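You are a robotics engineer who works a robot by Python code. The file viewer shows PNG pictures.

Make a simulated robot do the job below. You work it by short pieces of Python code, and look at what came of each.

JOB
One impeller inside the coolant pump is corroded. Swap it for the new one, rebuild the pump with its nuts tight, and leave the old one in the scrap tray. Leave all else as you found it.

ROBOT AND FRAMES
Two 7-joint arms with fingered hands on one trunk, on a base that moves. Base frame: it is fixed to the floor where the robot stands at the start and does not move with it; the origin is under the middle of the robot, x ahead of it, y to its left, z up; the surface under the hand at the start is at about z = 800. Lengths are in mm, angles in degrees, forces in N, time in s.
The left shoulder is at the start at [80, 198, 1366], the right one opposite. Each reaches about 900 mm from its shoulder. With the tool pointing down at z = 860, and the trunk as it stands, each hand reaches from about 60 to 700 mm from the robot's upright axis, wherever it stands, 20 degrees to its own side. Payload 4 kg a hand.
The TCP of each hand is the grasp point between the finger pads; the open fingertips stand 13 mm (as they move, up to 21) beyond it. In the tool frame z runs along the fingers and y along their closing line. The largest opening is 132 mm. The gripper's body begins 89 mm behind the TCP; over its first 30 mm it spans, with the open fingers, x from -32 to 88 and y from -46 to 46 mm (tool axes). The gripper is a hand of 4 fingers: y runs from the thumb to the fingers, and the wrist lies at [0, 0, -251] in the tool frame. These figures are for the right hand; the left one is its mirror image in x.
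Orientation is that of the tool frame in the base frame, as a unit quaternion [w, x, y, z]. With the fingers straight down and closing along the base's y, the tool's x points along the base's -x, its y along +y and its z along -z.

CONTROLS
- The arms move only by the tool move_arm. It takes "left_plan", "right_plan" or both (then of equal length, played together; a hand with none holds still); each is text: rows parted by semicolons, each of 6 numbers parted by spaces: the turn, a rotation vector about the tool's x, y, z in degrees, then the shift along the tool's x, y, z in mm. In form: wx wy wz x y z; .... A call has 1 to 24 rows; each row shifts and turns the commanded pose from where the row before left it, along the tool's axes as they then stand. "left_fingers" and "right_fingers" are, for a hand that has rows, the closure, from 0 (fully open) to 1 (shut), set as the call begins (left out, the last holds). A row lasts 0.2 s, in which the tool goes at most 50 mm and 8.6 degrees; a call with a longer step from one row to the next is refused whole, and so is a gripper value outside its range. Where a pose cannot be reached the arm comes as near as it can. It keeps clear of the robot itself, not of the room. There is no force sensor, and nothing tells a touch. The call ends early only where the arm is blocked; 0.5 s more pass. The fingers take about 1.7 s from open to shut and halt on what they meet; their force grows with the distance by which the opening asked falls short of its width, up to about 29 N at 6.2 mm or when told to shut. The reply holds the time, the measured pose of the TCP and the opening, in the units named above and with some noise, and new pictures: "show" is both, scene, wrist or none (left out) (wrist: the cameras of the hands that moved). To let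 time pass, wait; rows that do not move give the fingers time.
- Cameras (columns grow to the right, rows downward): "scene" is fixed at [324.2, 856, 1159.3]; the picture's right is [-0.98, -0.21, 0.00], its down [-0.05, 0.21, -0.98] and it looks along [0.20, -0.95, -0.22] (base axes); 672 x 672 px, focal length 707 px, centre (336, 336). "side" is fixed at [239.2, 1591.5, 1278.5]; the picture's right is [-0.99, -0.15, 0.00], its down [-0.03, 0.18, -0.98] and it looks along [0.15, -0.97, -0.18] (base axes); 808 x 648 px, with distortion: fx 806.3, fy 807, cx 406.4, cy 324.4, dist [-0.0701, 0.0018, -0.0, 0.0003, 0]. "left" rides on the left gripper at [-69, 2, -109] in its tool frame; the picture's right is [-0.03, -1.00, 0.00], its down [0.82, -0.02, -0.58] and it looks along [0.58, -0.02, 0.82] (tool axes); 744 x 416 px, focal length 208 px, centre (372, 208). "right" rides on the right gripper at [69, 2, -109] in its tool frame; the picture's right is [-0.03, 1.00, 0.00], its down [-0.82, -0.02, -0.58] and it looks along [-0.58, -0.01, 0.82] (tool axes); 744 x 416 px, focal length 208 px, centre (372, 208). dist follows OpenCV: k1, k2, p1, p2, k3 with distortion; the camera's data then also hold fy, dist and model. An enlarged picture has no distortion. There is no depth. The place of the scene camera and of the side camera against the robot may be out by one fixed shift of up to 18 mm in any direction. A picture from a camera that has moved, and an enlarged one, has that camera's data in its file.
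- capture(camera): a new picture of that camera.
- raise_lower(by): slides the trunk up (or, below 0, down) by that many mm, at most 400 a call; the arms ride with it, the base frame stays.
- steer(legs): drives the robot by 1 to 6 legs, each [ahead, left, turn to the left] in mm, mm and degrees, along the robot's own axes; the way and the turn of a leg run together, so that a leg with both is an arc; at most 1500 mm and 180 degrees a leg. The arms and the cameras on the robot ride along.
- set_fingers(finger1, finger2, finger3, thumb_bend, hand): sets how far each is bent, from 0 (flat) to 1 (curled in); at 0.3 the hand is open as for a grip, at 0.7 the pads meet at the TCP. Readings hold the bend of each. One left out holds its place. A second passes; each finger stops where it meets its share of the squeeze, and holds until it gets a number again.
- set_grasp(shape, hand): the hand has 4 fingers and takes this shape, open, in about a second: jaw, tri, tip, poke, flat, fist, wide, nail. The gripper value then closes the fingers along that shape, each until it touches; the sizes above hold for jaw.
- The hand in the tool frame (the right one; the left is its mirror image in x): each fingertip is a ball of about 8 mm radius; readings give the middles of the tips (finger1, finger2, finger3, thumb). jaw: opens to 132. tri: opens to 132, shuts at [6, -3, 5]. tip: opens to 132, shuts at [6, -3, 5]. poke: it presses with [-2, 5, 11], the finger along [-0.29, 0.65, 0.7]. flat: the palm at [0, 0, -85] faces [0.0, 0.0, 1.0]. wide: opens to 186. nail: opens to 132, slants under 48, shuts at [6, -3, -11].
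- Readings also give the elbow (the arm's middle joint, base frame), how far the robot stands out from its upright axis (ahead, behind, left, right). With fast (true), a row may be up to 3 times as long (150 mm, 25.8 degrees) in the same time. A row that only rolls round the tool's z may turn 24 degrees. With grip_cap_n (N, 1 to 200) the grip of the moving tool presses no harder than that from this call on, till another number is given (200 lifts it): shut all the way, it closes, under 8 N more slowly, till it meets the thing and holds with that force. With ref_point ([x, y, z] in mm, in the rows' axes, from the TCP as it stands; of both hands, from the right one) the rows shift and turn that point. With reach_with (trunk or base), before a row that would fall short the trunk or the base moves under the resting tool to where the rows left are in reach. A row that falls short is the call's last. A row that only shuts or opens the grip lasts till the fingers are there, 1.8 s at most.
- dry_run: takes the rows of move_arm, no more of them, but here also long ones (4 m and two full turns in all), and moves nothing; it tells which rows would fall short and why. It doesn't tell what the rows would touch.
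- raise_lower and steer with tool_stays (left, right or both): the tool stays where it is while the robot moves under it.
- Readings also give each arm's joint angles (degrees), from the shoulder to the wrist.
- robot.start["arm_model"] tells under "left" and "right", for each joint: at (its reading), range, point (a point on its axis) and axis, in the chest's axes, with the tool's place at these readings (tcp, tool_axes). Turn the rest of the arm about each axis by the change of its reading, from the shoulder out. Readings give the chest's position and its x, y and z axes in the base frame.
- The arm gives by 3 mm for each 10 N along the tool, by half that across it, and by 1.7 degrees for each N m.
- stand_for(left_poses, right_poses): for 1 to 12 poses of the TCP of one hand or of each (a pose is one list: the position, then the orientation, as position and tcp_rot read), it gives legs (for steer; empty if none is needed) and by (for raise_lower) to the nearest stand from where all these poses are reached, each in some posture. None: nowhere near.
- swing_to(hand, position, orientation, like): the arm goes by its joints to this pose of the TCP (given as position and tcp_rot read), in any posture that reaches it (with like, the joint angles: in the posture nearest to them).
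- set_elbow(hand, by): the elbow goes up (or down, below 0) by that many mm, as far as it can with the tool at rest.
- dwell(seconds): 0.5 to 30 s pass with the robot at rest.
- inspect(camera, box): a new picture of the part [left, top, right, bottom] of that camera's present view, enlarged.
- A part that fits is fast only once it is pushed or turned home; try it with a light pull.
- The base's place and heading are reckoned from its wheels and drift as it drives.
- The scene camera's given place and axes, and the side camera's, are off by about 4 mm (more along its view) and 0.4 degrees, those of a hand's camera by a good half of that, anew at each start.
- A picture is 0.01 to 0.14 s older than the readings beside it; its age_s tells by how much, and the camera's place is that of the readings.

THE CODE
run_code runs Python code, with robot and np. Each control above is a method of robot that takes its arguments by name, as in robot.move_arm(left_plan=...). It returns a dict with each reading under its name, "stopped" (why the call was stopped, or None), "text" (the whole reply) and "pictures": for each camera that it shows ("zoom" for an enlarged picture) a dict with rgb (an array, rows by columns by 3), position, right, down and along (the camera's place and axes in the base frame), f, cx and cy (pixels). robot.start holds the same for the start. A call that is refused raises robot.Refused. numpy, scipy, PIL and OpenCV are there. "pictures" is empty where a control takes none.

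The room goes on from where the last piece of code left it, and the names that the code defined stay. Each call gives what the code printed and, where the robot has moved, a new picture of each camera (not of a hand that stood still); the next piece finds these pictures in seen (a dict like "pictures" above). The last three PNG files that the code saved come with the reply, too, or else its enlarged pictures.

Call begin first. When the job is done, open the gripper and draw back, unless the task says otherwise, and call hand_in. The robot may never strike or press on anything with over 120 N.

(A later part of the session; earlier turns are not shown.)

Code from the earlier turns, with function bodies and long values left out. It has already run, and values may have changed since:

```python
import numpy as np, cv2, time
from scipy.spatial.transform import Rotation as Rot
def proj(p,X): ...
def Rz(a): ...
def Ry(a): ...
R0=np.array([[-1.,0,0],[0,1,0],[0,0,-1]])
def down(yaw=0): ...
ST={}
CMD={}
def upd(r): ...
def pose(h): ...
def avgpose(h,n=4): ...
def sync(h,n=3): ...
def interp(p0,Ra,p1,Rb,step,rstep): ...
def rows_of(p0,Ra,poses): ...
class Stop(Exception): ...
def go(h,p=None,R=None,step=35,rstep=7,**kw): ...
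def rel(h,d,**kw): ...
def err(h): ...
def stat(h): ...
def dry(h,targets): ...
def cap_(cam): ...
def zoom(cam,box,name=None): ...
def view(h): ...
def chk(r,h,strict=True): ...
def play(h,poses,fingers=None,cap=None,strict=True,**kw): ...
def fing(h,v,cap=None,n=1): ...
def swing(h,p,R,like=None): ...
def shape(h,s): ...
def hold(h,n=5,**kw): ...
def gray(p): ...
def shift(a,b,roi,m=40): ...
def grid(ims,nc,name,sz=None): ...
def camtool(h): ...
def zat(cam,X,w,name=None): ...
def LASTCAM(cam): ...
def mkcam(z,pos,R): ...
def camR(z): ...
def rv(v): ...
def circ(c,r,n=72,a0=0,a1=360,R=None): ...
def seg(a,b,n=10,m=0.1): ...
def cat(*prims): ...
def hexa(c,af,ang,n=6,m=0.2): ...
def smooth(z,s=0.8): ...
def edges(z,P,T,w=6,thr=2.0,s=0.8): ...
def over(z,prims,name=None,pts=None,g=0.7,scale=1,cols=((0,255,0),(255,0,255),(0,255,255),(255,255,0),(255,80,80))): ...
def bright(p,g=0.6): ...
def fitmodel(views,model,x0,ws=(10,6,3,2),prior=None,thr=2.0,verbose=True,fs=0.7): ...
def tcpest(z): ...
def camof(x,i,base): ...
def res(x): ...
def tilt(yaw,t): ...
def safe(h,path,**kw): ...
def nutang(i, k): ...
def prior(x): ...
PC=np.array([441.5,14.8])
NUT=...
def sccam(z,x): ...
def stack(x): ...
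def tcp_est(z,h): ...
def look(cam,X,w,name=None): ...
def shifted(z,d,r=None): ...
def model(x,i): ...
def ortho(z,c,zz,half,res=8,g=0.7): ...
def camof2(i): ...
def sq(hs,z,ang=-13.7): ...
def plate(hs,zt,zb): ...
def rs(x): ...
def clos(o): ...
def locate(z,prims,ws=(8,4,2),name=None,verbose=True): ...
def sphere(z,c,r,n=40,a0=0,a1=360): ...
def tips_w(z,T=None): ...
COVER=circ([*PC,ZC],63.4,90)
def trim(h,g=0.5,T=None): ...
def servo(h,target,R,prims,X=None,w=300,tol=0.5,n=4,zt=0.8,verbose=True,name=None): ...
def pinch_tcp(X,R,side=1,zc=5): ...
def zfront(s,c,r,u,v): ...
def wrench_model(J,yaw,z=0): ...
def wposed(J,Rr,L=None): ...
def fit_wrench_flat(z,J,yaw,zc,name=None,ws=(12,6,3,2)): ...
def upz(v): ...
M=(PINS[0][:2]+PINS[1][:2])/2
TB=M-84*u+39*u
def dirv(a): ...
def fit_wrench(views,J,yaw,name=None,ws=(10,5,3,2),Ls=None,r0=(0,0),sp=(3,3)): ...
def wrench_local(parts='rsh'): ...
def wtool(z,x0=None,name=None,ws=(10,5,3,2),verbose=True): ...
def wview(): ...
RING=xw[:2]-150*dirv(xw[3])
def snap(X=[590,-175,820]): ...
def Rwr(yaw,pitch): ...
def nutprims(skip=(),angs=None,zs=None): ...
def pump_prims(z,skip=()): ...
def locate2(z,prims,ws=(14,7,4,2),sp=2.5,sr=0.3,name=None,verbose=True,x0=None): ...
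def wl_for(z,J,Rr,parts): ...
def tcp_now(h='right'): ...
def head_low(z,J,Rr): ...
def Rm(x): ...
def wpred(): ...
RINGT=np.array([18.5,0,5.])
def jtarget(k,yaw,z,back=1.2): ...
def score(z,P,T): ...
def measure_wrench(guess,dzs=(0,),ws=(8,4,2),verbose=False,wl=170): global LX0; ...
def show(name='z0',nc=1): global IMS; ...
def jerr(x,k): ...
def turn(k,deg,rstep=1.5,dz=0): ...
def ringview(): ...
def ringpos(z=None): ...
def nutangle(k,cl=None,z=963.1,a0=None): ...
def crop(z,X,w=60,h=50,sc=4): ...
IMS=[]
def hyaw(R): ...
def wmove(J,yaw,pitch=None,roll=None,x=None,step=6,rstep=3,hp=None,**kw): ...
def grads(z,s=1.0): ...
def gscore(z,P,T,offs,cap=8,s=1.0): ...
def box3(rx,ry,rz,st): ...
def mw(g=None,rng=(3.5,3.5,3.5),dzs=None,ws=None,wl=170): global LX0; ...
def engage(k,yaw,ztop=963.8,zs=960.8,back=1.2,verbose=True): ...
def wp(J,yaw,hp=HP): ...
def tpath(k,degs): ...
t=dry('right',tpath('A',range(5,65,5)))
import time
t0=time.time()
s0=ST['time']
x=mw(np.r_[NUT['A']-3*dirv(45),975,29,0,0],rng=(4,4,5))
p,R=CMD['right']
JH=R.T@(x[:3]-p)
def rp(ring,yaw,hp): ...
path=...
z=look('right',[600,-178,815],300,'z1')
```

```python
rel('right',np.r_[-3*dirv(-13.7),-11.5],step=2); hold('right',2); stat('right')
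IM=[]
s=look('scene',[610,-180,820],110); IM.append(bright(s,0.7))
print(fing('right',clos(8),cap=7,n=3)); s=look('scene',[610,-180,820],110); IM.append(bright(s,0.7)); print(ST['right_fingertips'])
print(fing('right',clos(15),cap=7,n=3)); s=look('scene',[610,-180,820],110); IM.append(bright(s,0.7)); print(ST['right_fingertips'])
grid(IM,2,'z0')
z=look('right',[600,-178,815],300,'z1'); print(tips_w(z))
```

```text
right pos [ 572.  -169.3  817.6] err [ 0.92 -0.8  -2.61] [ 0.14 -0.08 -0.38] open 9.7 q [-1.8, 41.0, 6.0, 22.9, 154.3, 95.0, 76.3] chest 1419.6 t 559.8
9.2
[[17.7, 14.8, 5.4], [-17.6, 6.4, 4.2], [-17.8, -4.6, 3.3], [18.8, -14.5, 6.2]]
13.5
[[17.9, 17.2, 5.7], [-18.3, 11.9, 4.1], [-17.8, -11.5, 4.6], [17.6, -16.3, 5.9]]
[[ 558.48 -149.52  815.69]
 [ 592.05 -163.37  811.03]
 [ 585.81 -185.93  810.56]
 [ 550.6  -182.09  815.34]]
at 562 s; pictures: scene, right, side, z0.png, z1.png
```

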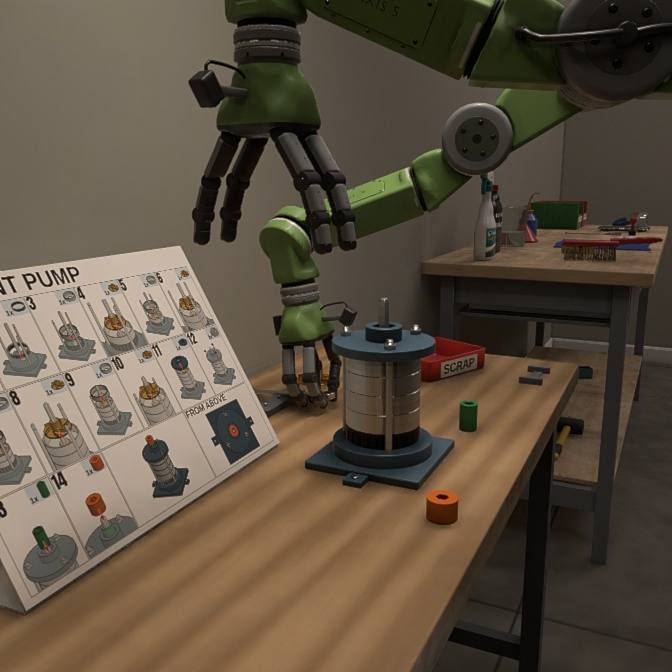

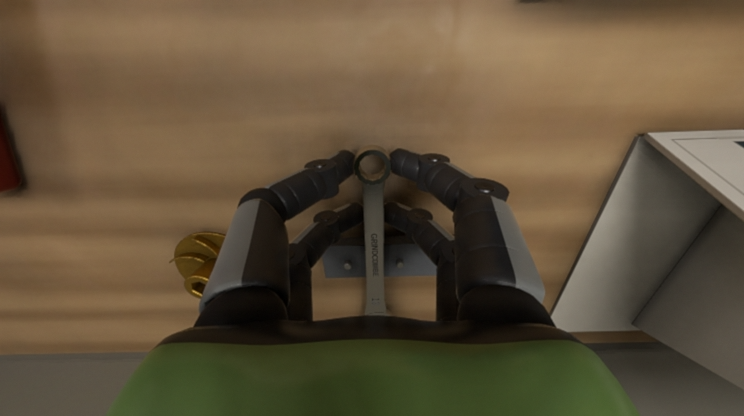

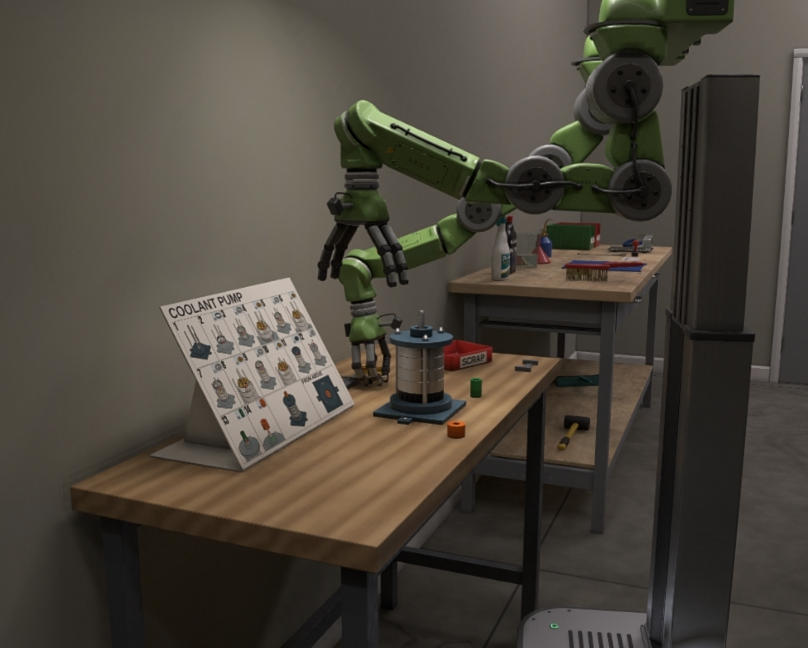

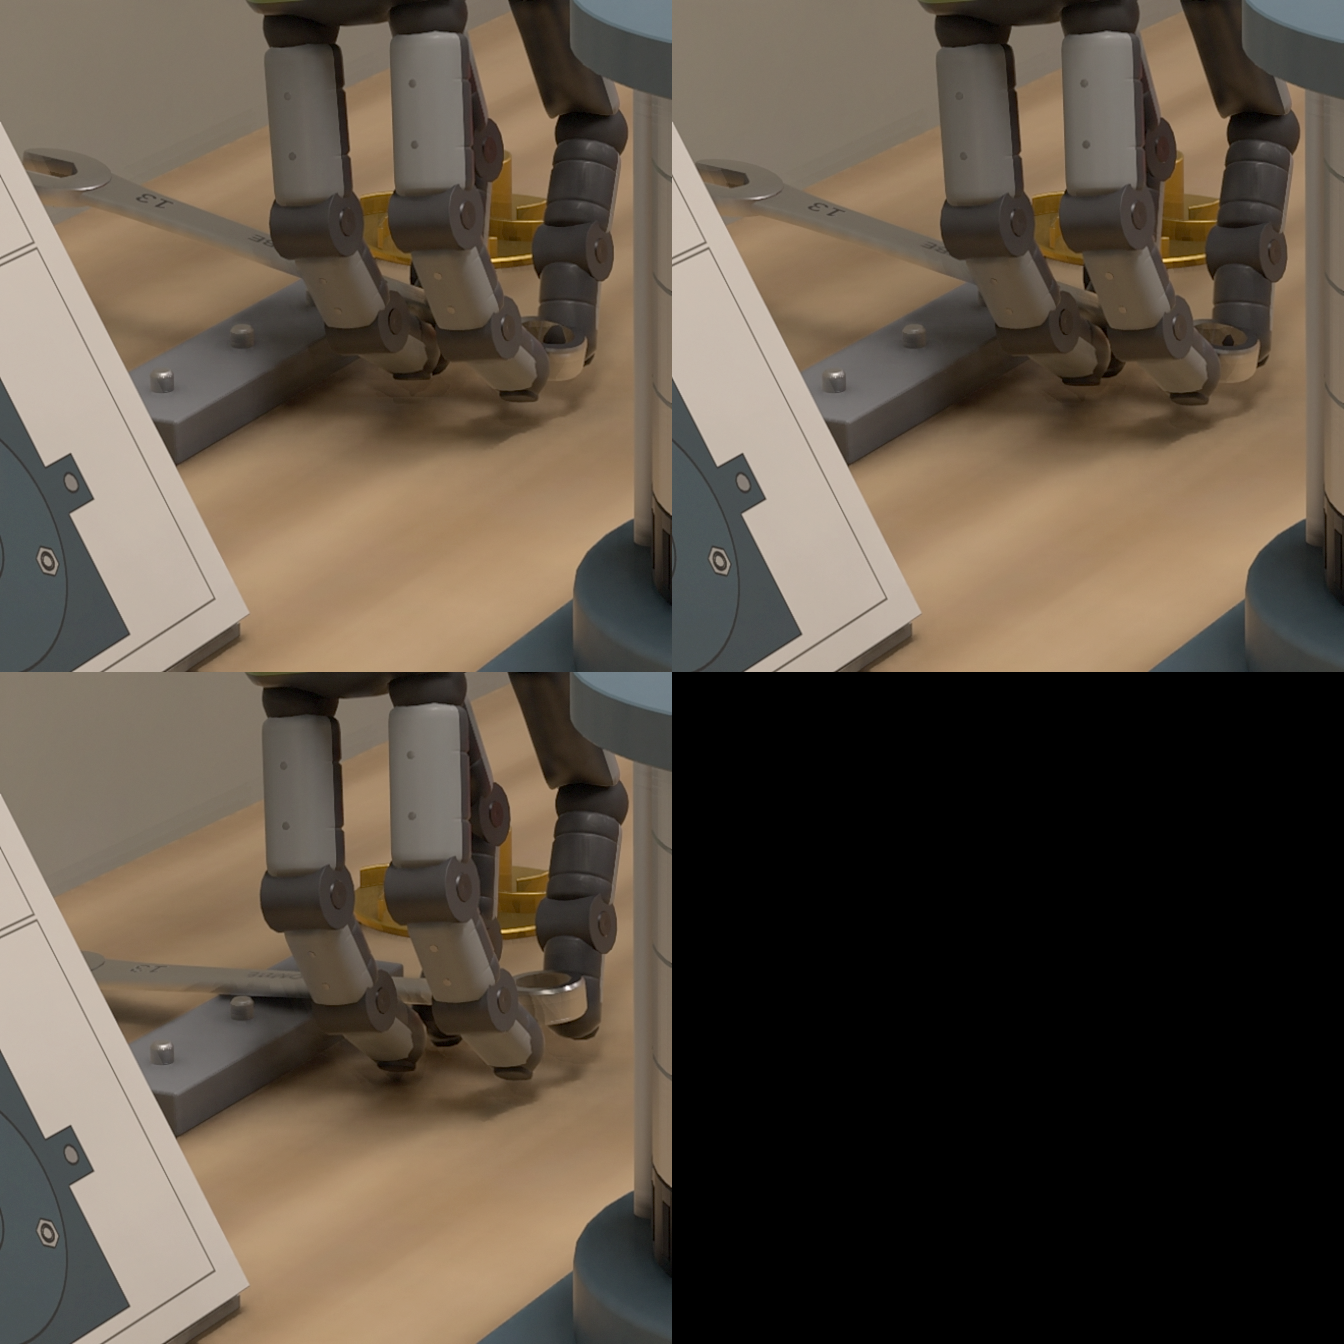

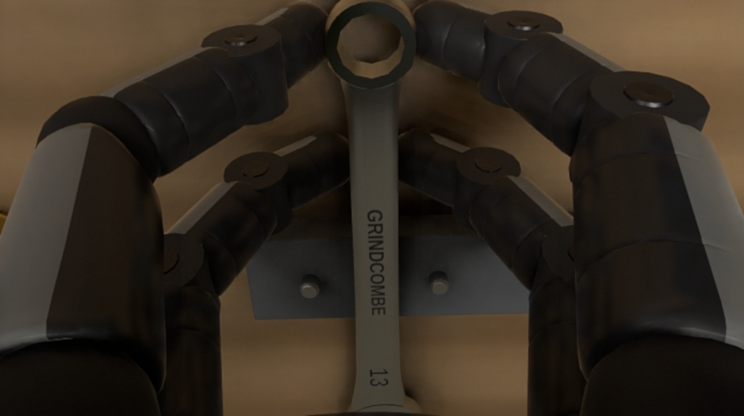

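```python
print(fing('right',clos(26),cap=7,n=3)); print(fing('right',clos(44),cap=7,n=3))
s=look('scene',[620,-180,820],110,'z0')
rel('right',[0,0,50],step=6); fing('right',0.0,cap=200)
z=look('right',[630,-185,815],330,'z1'); stat('right')
```

```text
26.8
45.9
right pos [ 573.1 -170.4  866.7] err [ 2.02 -1.9  -3.51] [ 0.13 -0.19 -0.38] open 131.8 q [-1.7, 29.0, 22.3, 30.3, 147.0, 110.7, 69.5] chest 1419.6 t 569.6
at 570 s; pictures: scene, right, side, z0.png, z1.png
```

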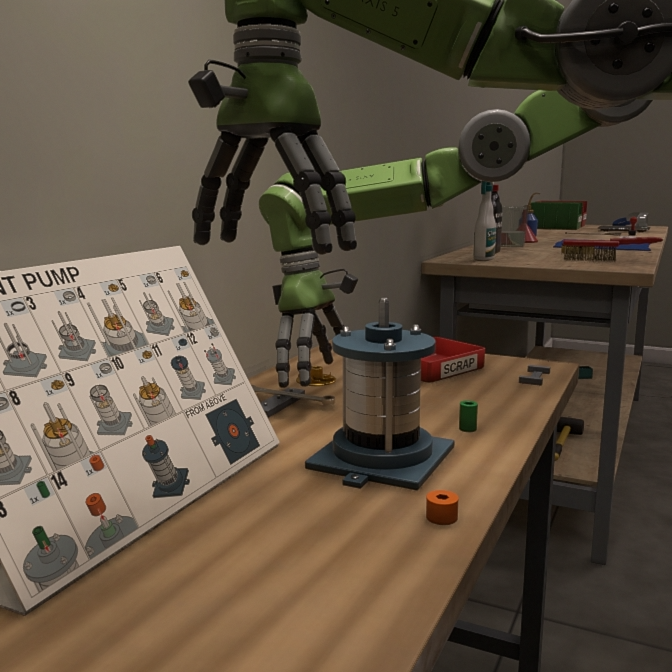

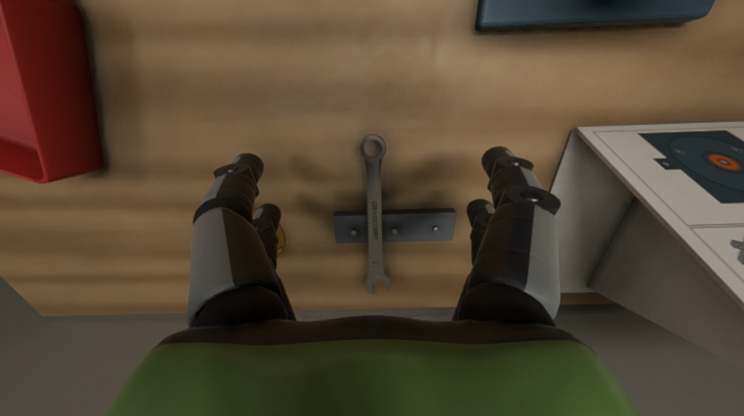

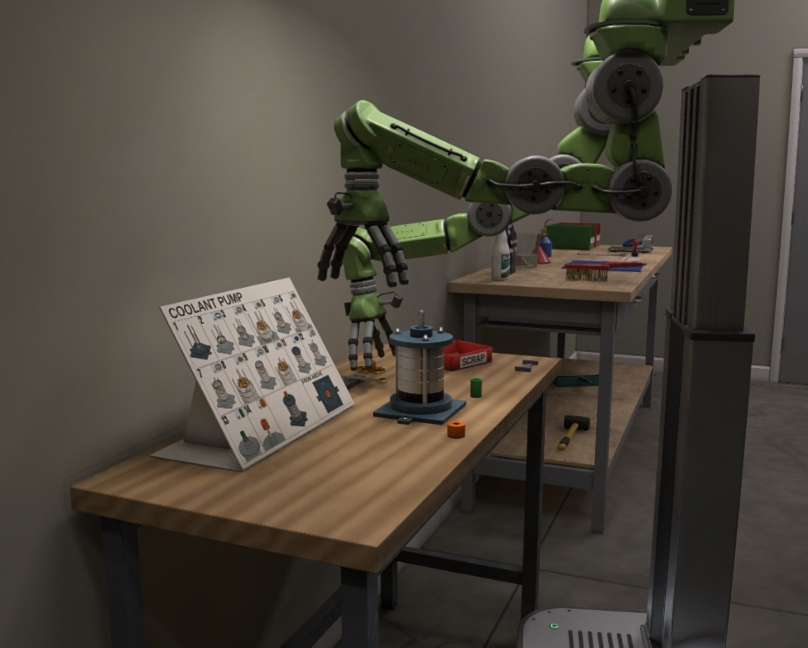

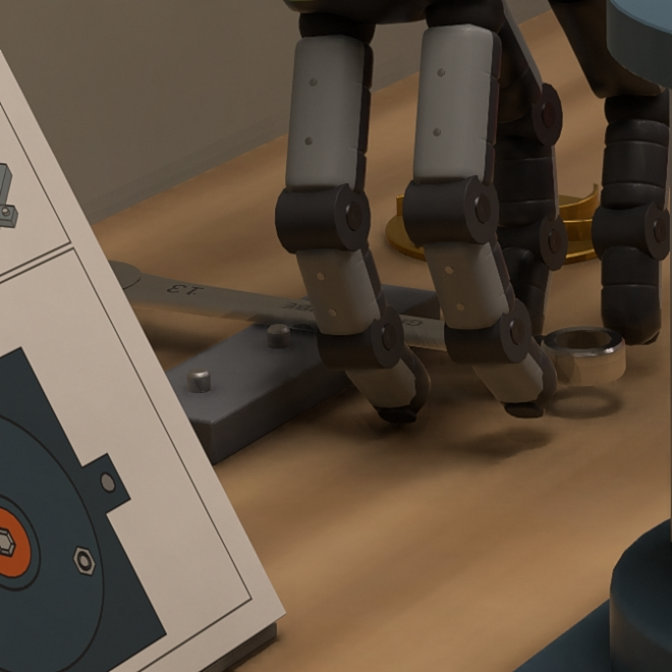

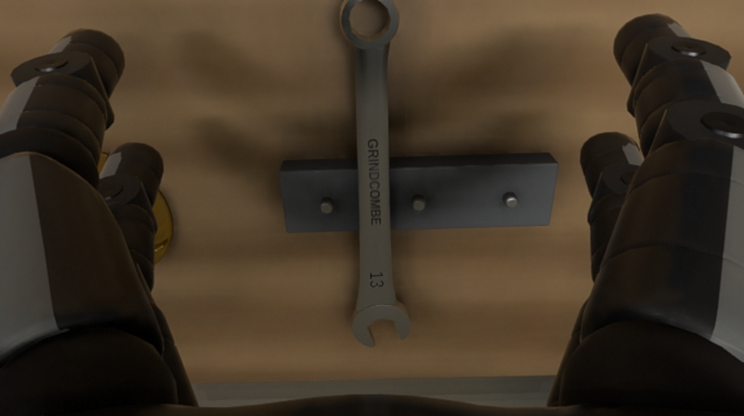

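```python
safe('right',[((520,-190,1000),down(0)),((440,-150,1010),down(-20))])
IM=[]
for sh in ['tri','tip','nail','poke']:
    shape('right',sh); print(sh,'open',ST['right_fingertips'],ST['right_bend'])
    if sh!='poke':
        fing('right',clos(13),cap=200,n=6); print('   13:',ST['right_opening'],ST['right_fingertips'],ST['right_bend'])
    s=look('scene',[440,-150,1040],130); z=cap_('right')
    IM.append(np.hstack([cv2.resize(bright(s,0.6),(416,416)),bright(z,0.7)[:,150:600]]))
shape('right','jaw'); fing('right',0,n=3)
grid(IM,2,'z0')
```

```text
tri open [[18.6, 73.9, 5.2], [-17.3, 73.9, 5.9], [-17.5, -74.0, 5.5], [18.1, -74.7, 4.7]] [0.3, 0.3, 0.3, 0.31]
   13: 13.3 [[18.0, 15.0, 5.6], [-17.8, 13.5, 4.9], [-18.0, -15.4, 5.0], [18.1, -15.1, 5.3]] [0.66, 0.66, 0.66, 0.66]
tip open [[18.6, 73.8, 5.5], [-17.8, 71.9, 5.6], [-18.0, -73.3, 4.9], [18.1, -73.0, 5.3]] [0.31, 0.31, 0.31, 0.32]
   13: 13.6 [[18.5, 14.6, 5.0], [-18.2, 13.9, 5.2], [-18.2, -13.9, 5.0], [18.4, -15.7, 5.4]] [0.66, 0.66, 0.66, 0.65]
nail open [[18.2, 73.1, 5.4], [-18.0, 73.1, 6.0], [-18.0, -71.8, 6.0], [17.5, -72.6, 5.7]] [0.31, 0.31, 0.31, 0.33]
   13: 13.6 [[18.4, 14.9, -11.5], [-17.0, 15.8, -11.7], [-18.1, -15.2, -10.8], [18.3, -15.3, -10.6]] [0.71, 0.71, 0.71, 0.56]
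poke open [[18.0, 9.6, -30.0], [-18.3, 8.9, -30.7], [-18.3, -9.9, -29.1], [1.0, 2.6, 5.9]] [0.8, 0.81, 0.8, 0.32]
at 589 s; pictures: scene, right, side, z0.png
```

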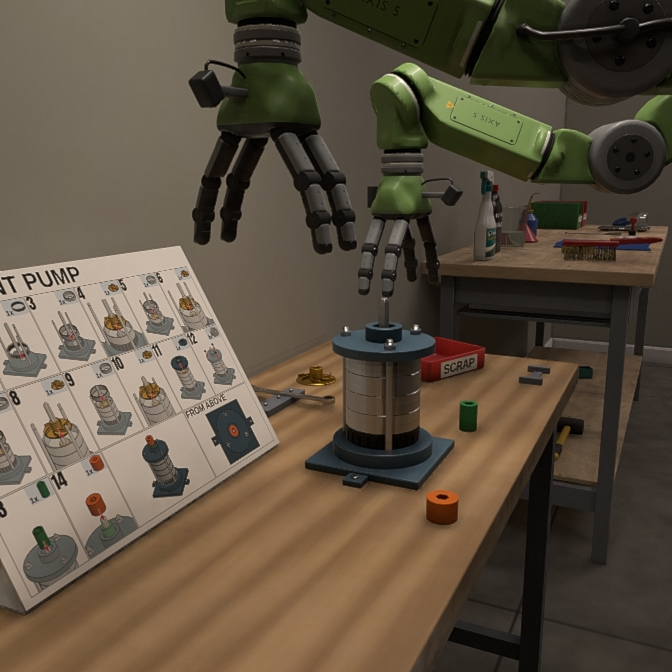

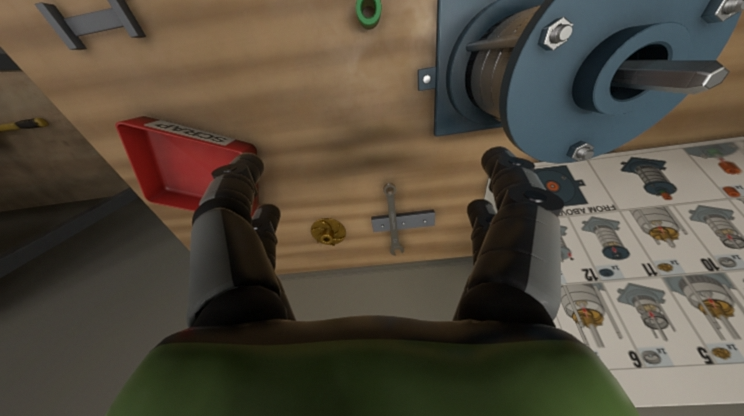

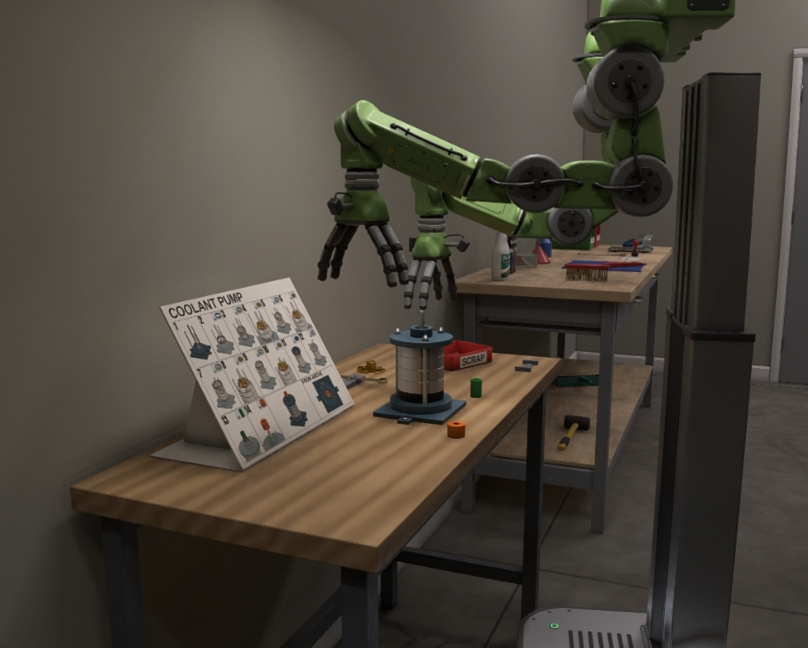

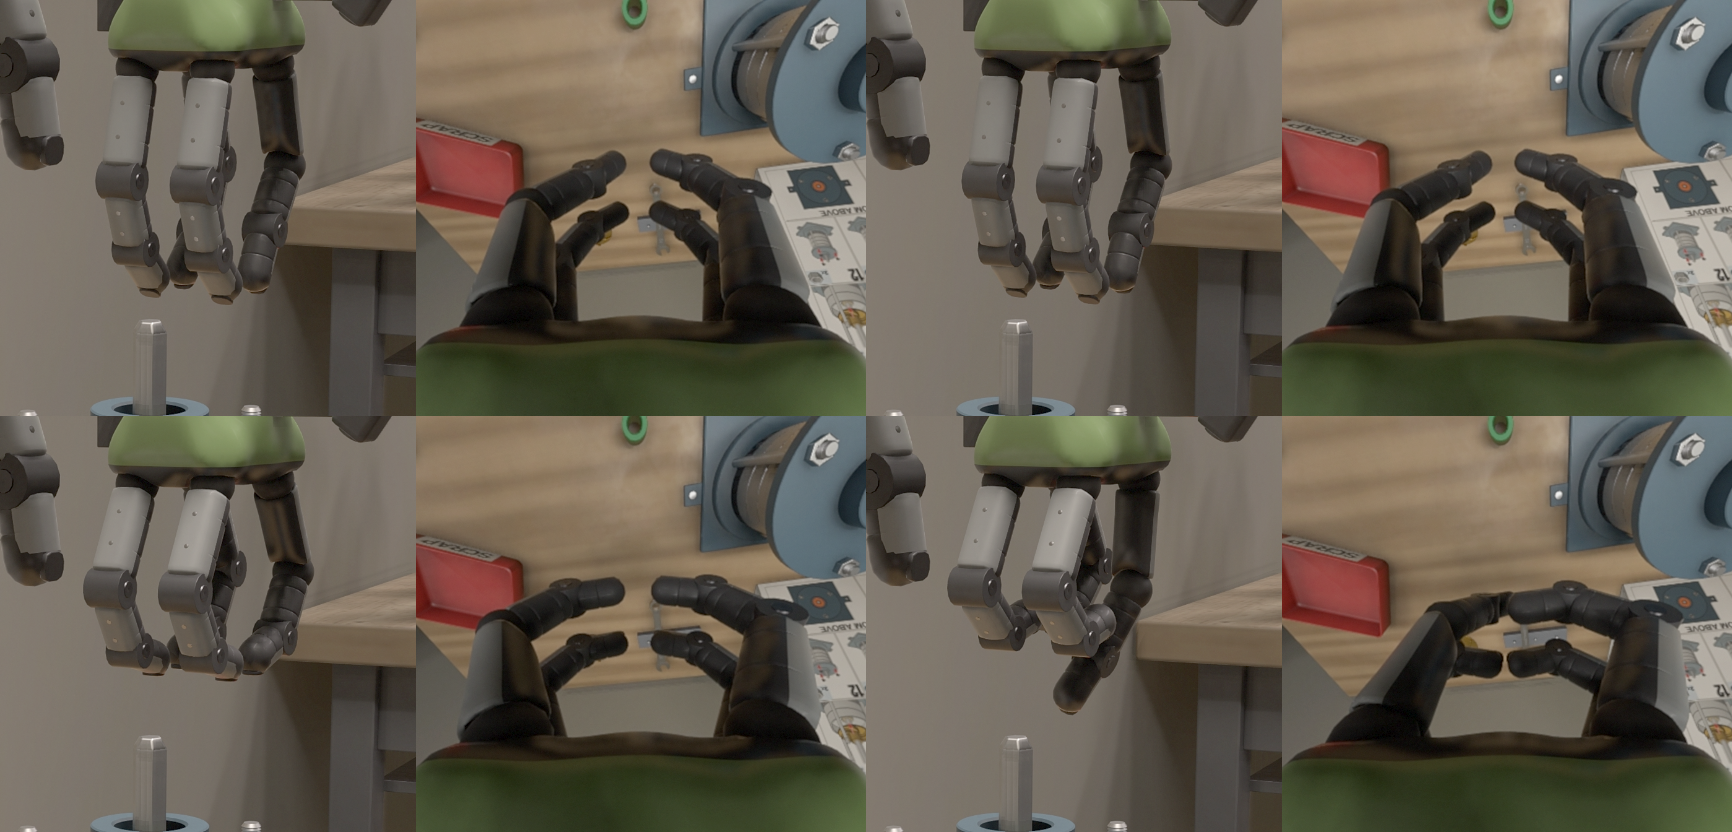

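```python
def tipmean(h,n=4):
    a=[]
    for i in range(n): upd(robot.dwell(seconds=0.5)); a.append(ST[h+'_fingertips'])
    return np.mean(a,0)
TIPS=tipmean('right'); print(TIPS)
F1=np.array([18.,74,5])
RB=Rz(-43.7)@Ry(-5)@R0
print('neighbour rise',(RB@np.array([-36,0,0]))[2])
def fpose(X,R,F=F1): return (np.array(X,float)-R@F,R)
outB=dirv(226.3)
safe('right',[fpose([*(NUT['B']+40*outB),1030],RB),fpose([*(NUT['B']+22*outB),990],RB)],step=20)
go('right',*fpose([*(NUT['B']+20*outB),975],RB),step=4); hold('right',3); stat('right')
z=look('right',[*(NUT['B']*0.6+PC*0.4),965],330); c,x=locate(z,COVER); print(x); 
tw=tips_w(z,c['T']); print(tw, tw[0]-[*NUT['B'],0])
over(c,[COVER,sphere(c,c['T'][0]+c['T'][1]@F1,8)],'z1',scale=2)
s=look('scene',[*NUT['B'],970],112); over(s,[sphere(s,c['T'][0]+c['T'][1]@F1,8)],'z0',scale=2)
zl=look('left',[*PC,965],190); cl,LX0=locate2(zl,pump_prims(zl)); over(cl,[sphere(cl,c['T'][0]+c['T'][1]@F1,8)],'z2',scale=2)
```

```text
[[ 18.5  74.3   4.9]
 [-18.4  73.9   4.7]
 [-17.5 -73.6   5.3]
 [ 18.1 -73.6   5.7]]
neighbour rise 3.1376067389156943
right pos [ 355.7 -104.6  977.9] err [ 2.32 -1.87 -3.65] [ 0.21 -0.14  0.13] open 131.5 q [-22.7, -36.7, 53.2, 95.8, 119.8, 142.1, 99.0] chest 1431.5 t 596.4
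fit n 36 of 90 med 0.16 inl 0.94
[ 0.82  0.42 -0.25 -0.01  0.01 -0.  ]
[[ 393.8   -37.78  971.74]
 [ 420.14  -63.4   975.1 ]
 [ 317.91 -169.72  973.71]
 [ 292.24 -145.29  970.26]] [-11.88 -15.1  971.74]
fit n 139 of 212 med 0.28 inl 0.85
at 596 s; pictures: scene, right, side, z1.png, z0.png, z2.png
```

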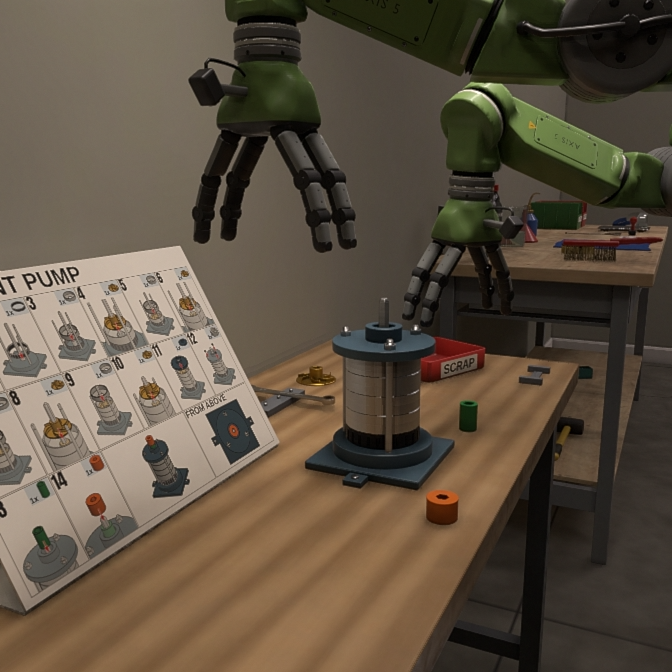

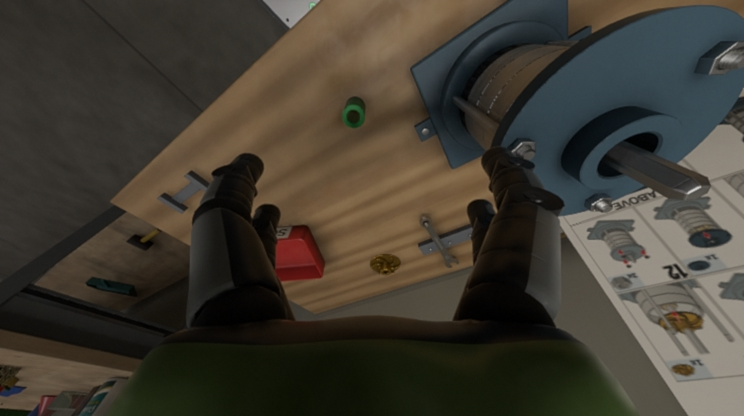

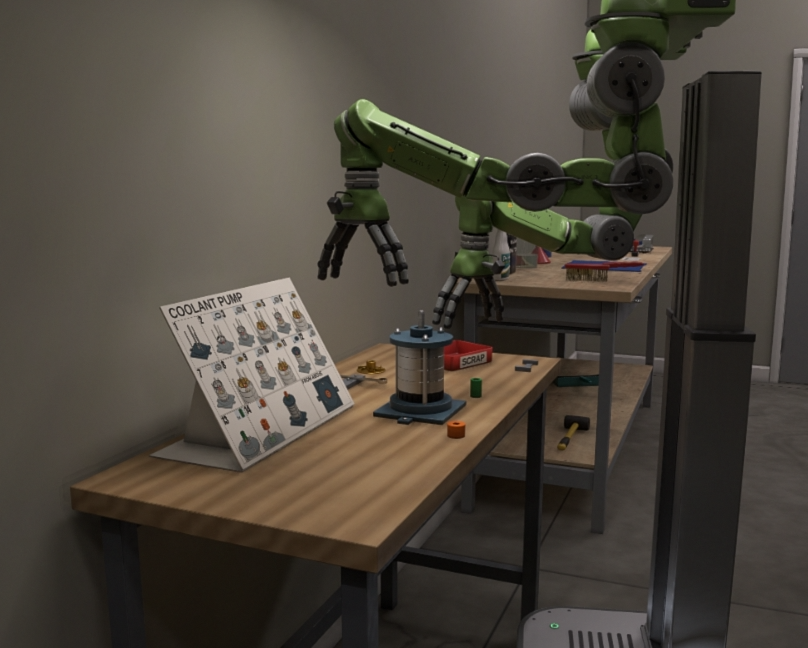

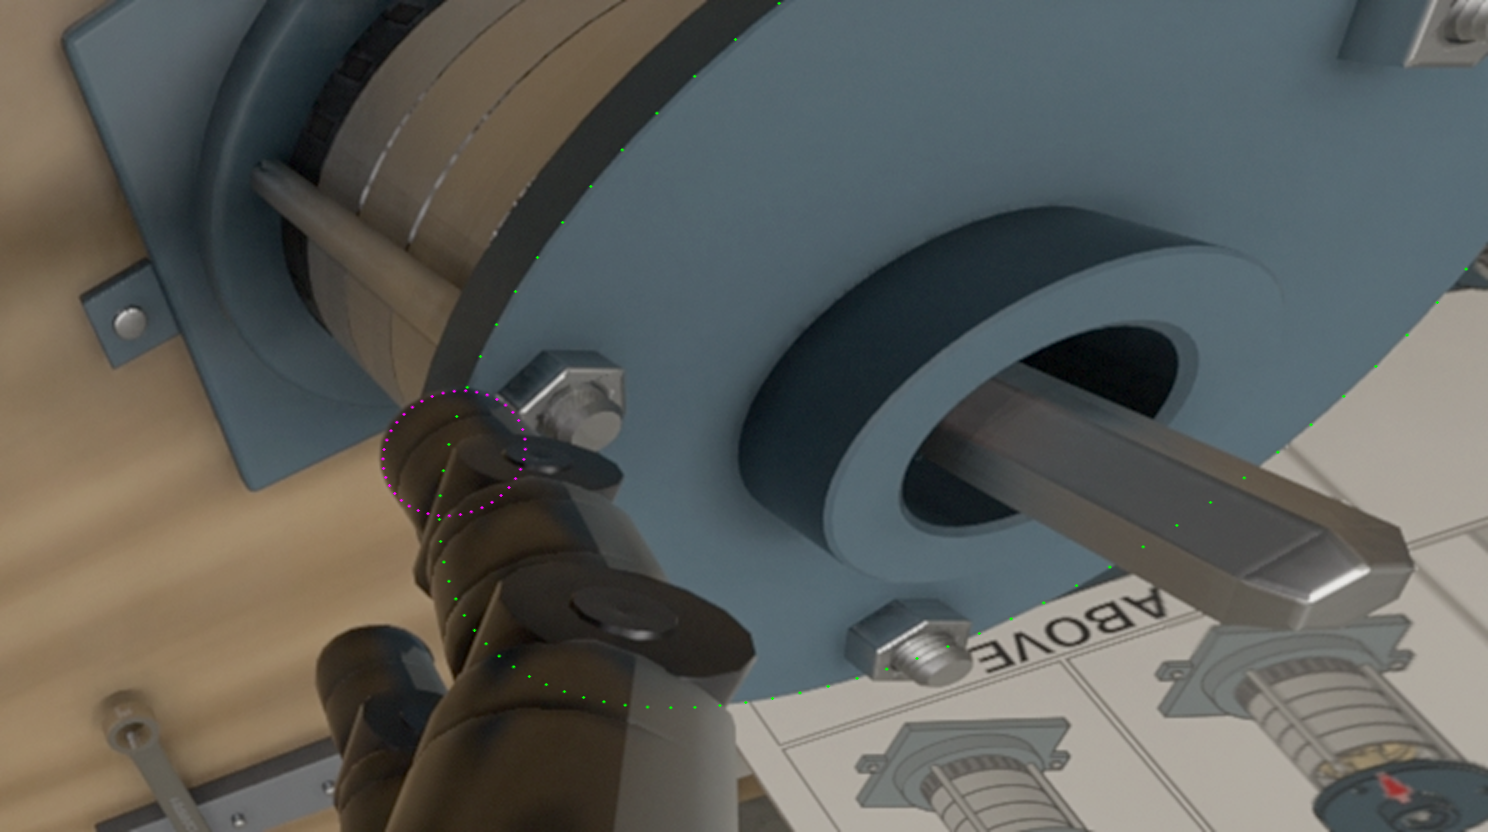

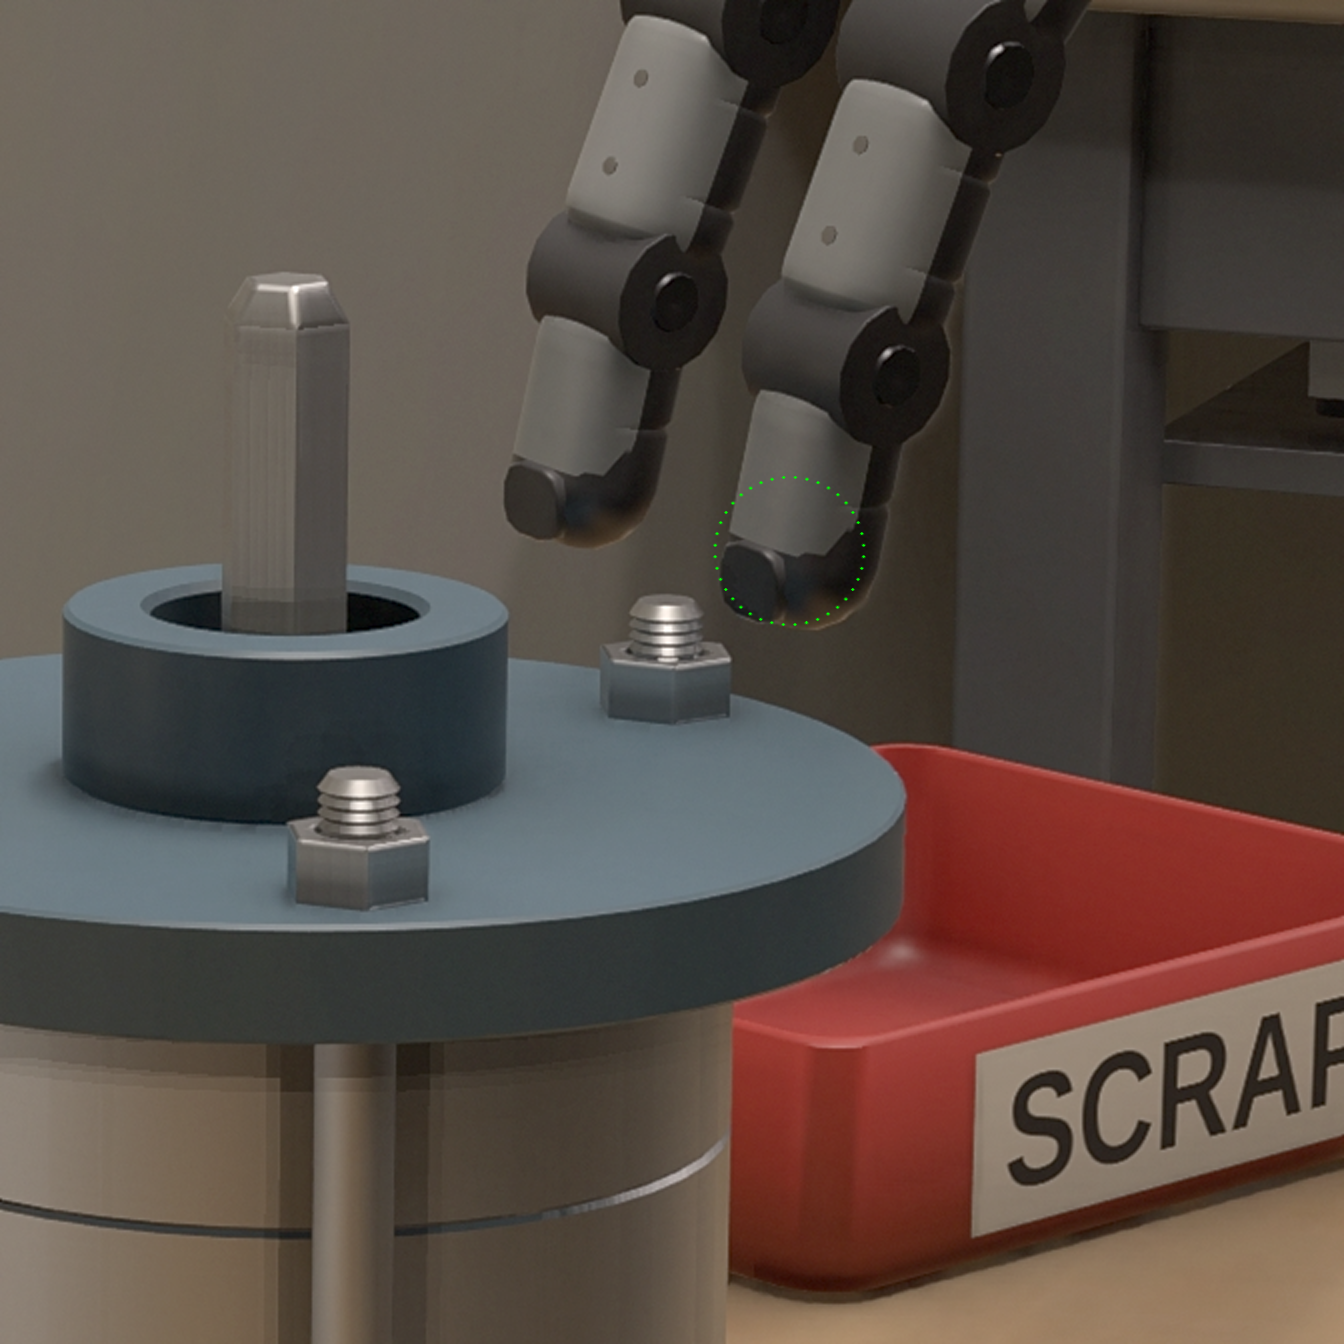

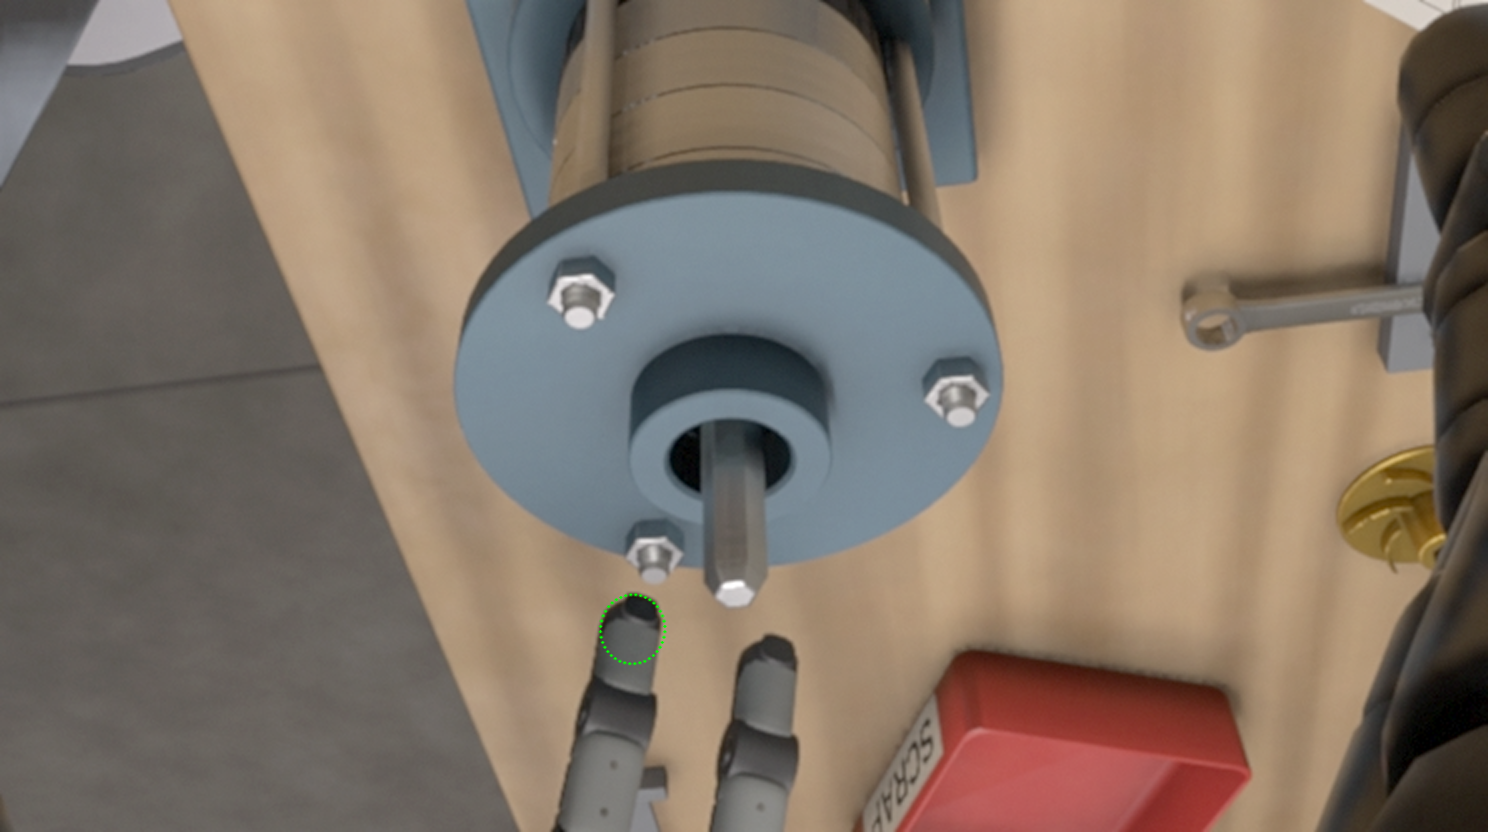

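```python
def nutmodel(z,k,zb,a,h=6.4,c=None):
    c=NUT[k] if c is None else c
    v=z['position'][:2]-c; r=6.5/np.cos(np.pi/6); pr=[]; vs=set()
    for i in range(6):
        an=a+60*i
        if dirv(an)@v/np.linalg.norm(v)>0.15:
            p0=c+r*dirv(an-30); p1=c+r*dirv(an+30)
            pr+=[seg([*p0,zb],[*p1,zb],6,0.15),seg([*p0,zb+h-0.3],[*p1,zb+h-0.3],6,0.15)]; vs|={i,(i+1)%6}
    for i in vs:
        p=c+(r-0.1)*dirv(a+60*i-30); pr.append(seg([*p,zb+0.3],[*p,zb+h-0.5],5,0.15))
    return cat(*pr)
NH={'A':957.5,'B':957.5,'C':957.5}
def nutfit(k,lo=956.5,hi=972,s=None,keep=True):
    s=s or look('scene',[*NUT[k],966],112)
    dz=np.arange(0,hi-lo,0.1); rt=np.array(s['right']); best=(-1,)
    offs=np.array([[*(rt[:2]*d),z_] for d in (-0.4,-0.2,0,0.2,0.4) for z_ in dz])
    for a in np.arange(0,60,2.):
        sc_=gscore(s,*nutmodel(s,k,lo,a),offs,cap=4); i=sc_.argmax()
        if sc_[i]>best[0]: best=(sc_[i],a,offs[i])
    sc_,a,o=best; zb=lo+o[2]
    im=over(s,[(nutmodel(s,k,lo,a)[0]+o)[::2]],scale=2); u_,v_=proj(s,[*NUT[k],966])*2
    im=np.ascontiguousarray(im[int(v_)-150:int(v_)+150,int(u_)-160:int(u_)+160]); cv2.putText(im,'%s %.1f %.0f'%(k,zb,a),(5,22),0,0.7,(255,255,0),2)
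    if keep: IMS.append(im)
    NH[k]=zb
    return round(zb,2),a,round(float(sc_),2)
def shown(name='z0',nc=5):
    global IMS
    grid(IMS[-4*nc:],min(nc,len(IMS)),name); IMS=[]
IMS=[]
print([nutfit(k) for k in 'ABC'])
# re-anchor my copy of the commanded pose
Ts=[]
for i in range(4):
    upd(robot.dwell(seconds=0.5)); z=look('right',[*(NUT['B']*0.6+PC*0.4),965],330); c,x=locate(z,COVER,verbose=False); Ts.append(c['T'])
CMD['right']=(np.mean([t[0] for t in Ts],0),Rot.from_matrix(np.array([t[1] for t in Ts])).mean().as_matrix()); print(np.std([t[0] for t in Ts],0))
def orbit(h,k,R,F,zb,a0,deg,r=13.3,dz=0,da=15,r0=20,c=None):
    c=NUT[k] if c is None else c
    P=[[*(c+r0*dirv(a0)),zb],[*(c+(r0+r)/2*dirv(a0)),zb],[*(c+r*dirv(a0)),zb]]
    n=int(np.ceil(abs(deg)/da))
    P+=[[*(c+r*dirv(a0+deg*i/n)),zb+dz*i/n] for i in range(1,n+1)]
    P+=[[*(c+(r0+r)/2*dirv(a0+deg)),zb+dz],[*(c+r0*dirv(a0+deg)),zb+dz]]
    go(h,*fpose(P[0],R,F),step=4)
    return play(h,[fpose(X,R,F) for X in P[1:]])
orbit('right','B',RB,F1,967.0,226,360,r=13.0); stat('right'); print(ST['right_fingertips'])
print(nutfit('B')); shown()
```

```text
[(np.float64(957.3), np.float64(16.0), 0.96), (np.float64(957.1), np.float64(14.0), 0.88), (np.float64(957.5), np.float64(14.0), 0.94)]
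[0.01 0.06 0.02]
right pos [ 352.4 -102.6  972.6] err [-0.91  0.06 -0.95] [ 0.01 -0.07 -0.28] open 131.5 q [-23.2, -35.8, 51.4, 96.3, 119.6, 142.0, 100.0] chest 1432.3 t 605.7
[[18.0, 73.4, 4.8], [-18.4, 73.9, 4.7], [-17.5, -73.6, 5.3], [18.1, -73.6, 5.7]]
(np.float64(957.2), np.float64(52.0), 0.92)
at 606 s; pictures: scene, right, side, z0.png
```

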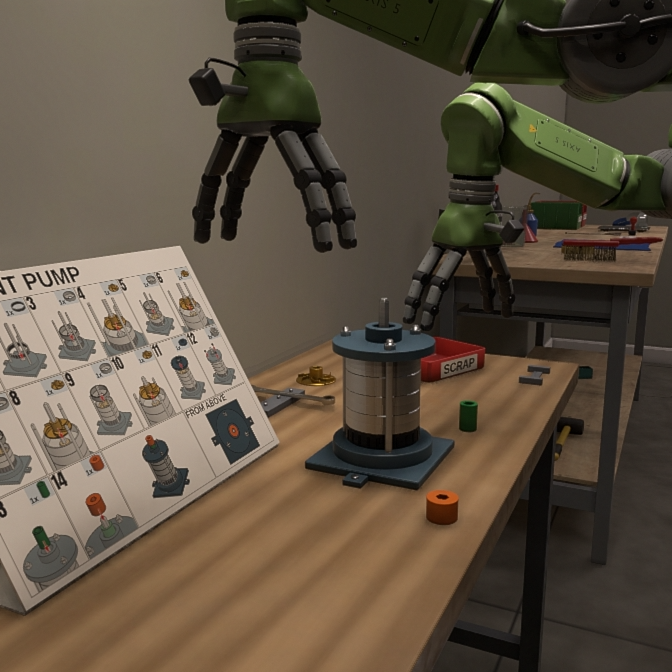

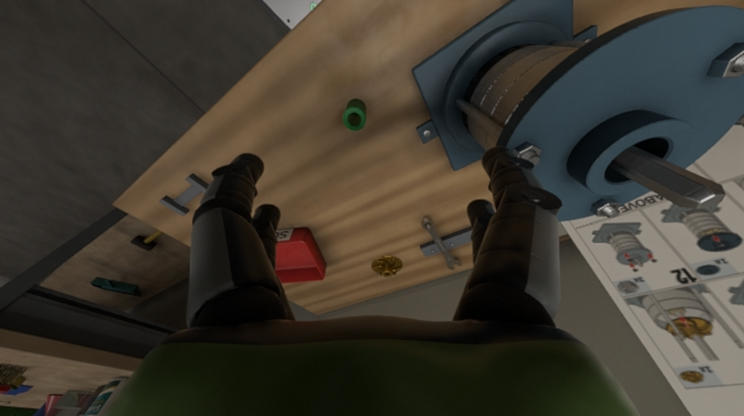

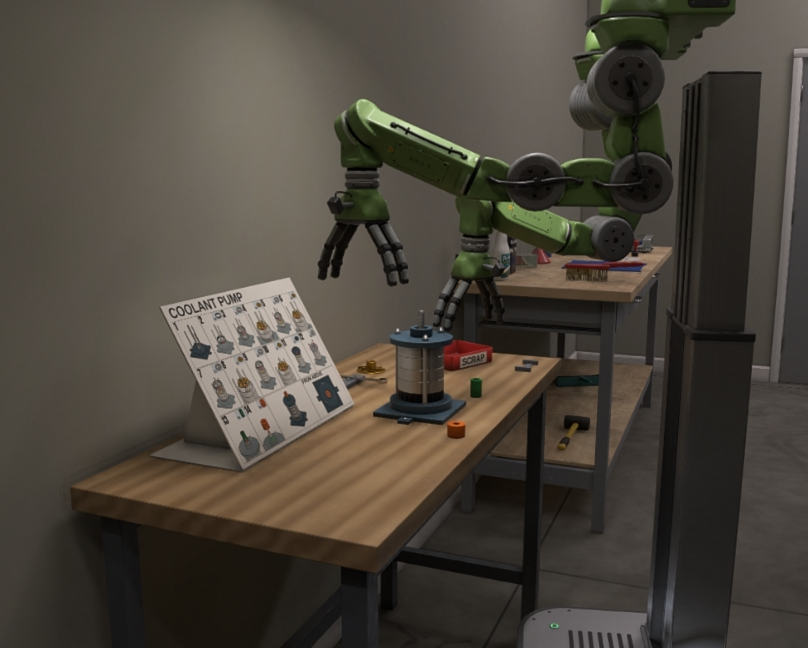

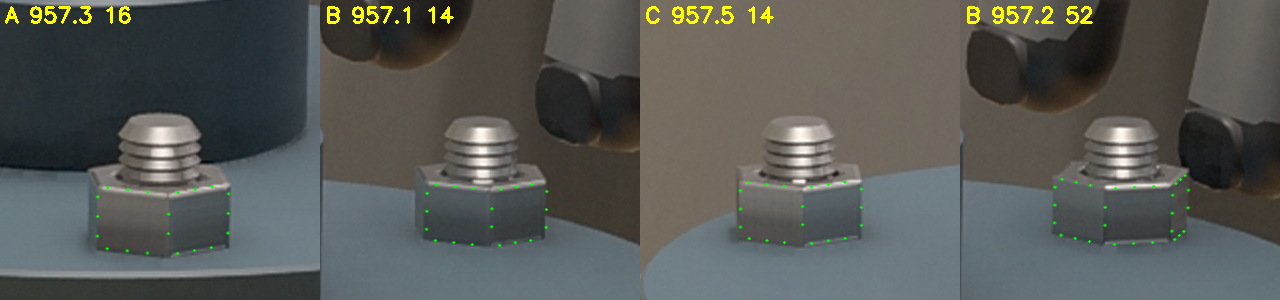

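```python
def both(k,txt=''):
    s=look('scene',[*NUT[k],966],112); zl=look('left',[*NUT[k],965],130)
    a=crop(s,[*NUT[k],968],100,75,2); b=crop(zl,[*NUT[k],966],100,75,2)
    im=np.ascontiguousarray(np.vstack([a,b])); cv2.putText(im,txt,(5,22),0,0.7,(255,255,0),2); IMS.append(im); return s
IMS=[]
r=12.5; zb=966.8
for a in range(226,226+361,45):
    if a==226: go('right',*fpose([*(NUT['B']+r*dirv(a)),zb],RB),step=3)
    else: play('right',[fpose([*(NUT['B']+r*dirv(b)),zb],RB) for b in (a-30,a-15,a)])
    s=both('B',str(a%360)); z=look('right',[*(NUT['B']*0.6+PC*0.4),965],330); c,x=locate(z,COVER,verbose=False)
    X=c['T'][0]+c['T'][1]@np.array(ST['right_fingertips'][0]); d=X[:2]-NUT['B']
    print(a%360,'r',round(np.linalg.norm(d),1),'ang',round(np.degrees(np.arctan2(d[1],d[0]))%360),'z',round(X[2],1),ST['right_fingertips'][0],'nut',nutfit('B',hi=961,s=s,keep=False))
go('right',*fpose([*(NUT['B']+20*dirv(226)),zb],RB),step=3); both('B','out'); print(nutfit('B',keep=False))
grid(IMS,4,'z0'); IMS=[]
```

```text
226 r 13.3 ang 228 z 966.1 [18.0, 72.9, 6.2] nut (np.float64(957.2), np.float64(52.0), 0.91)
271 r 14.7 ang 264 z 965.0 [17.9, 71.9, 6.4] nut (np.float64(957.2), np.float64(52.0), 0.96)
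316 r 15.0 ang 344 z 969.0 [17.8, 79.9, 2.8] nut (np.float64(957.1), np.float64(48.0), 0.91)
1 r 13.5 ang 353 z 965.4 [18.6, 73.5, 6.2] nut (np.float64(957.2), np.float64(48.0), 0.89)
46 r 13.6 ang 38 z 967.3 [17.0, 74.5, 5.1] nut (np.float64(957.4), np.float64(56.0), 0.65)
91 r 11.5 ang 80 z 967.7 [17.0, 74.5, 5.1] nut (np.float64(957.6), np.float64(56.0), 0.61)
136 r 12.2 ang 140 z 966.7 [18.0, 73.1, 5.4] nut (np.float64(957.2), np.float64(58.0), 0.7)
181 r 13.7 ang 190 z 965.0 [18.0, 72.0, 6.6] nut (np.float64(957.3), np.float64(58.0), 0.95)
226 r 13.5 ang 231 z 965.6 [17.8, 73.4, 6.2] nut (np.float64(957.0), np.float64(34.0), 0.85)
(np.float64(957.4), np.float64(30.0), 0.85)
at 617 s; pictures: scene, side, z0.png
```

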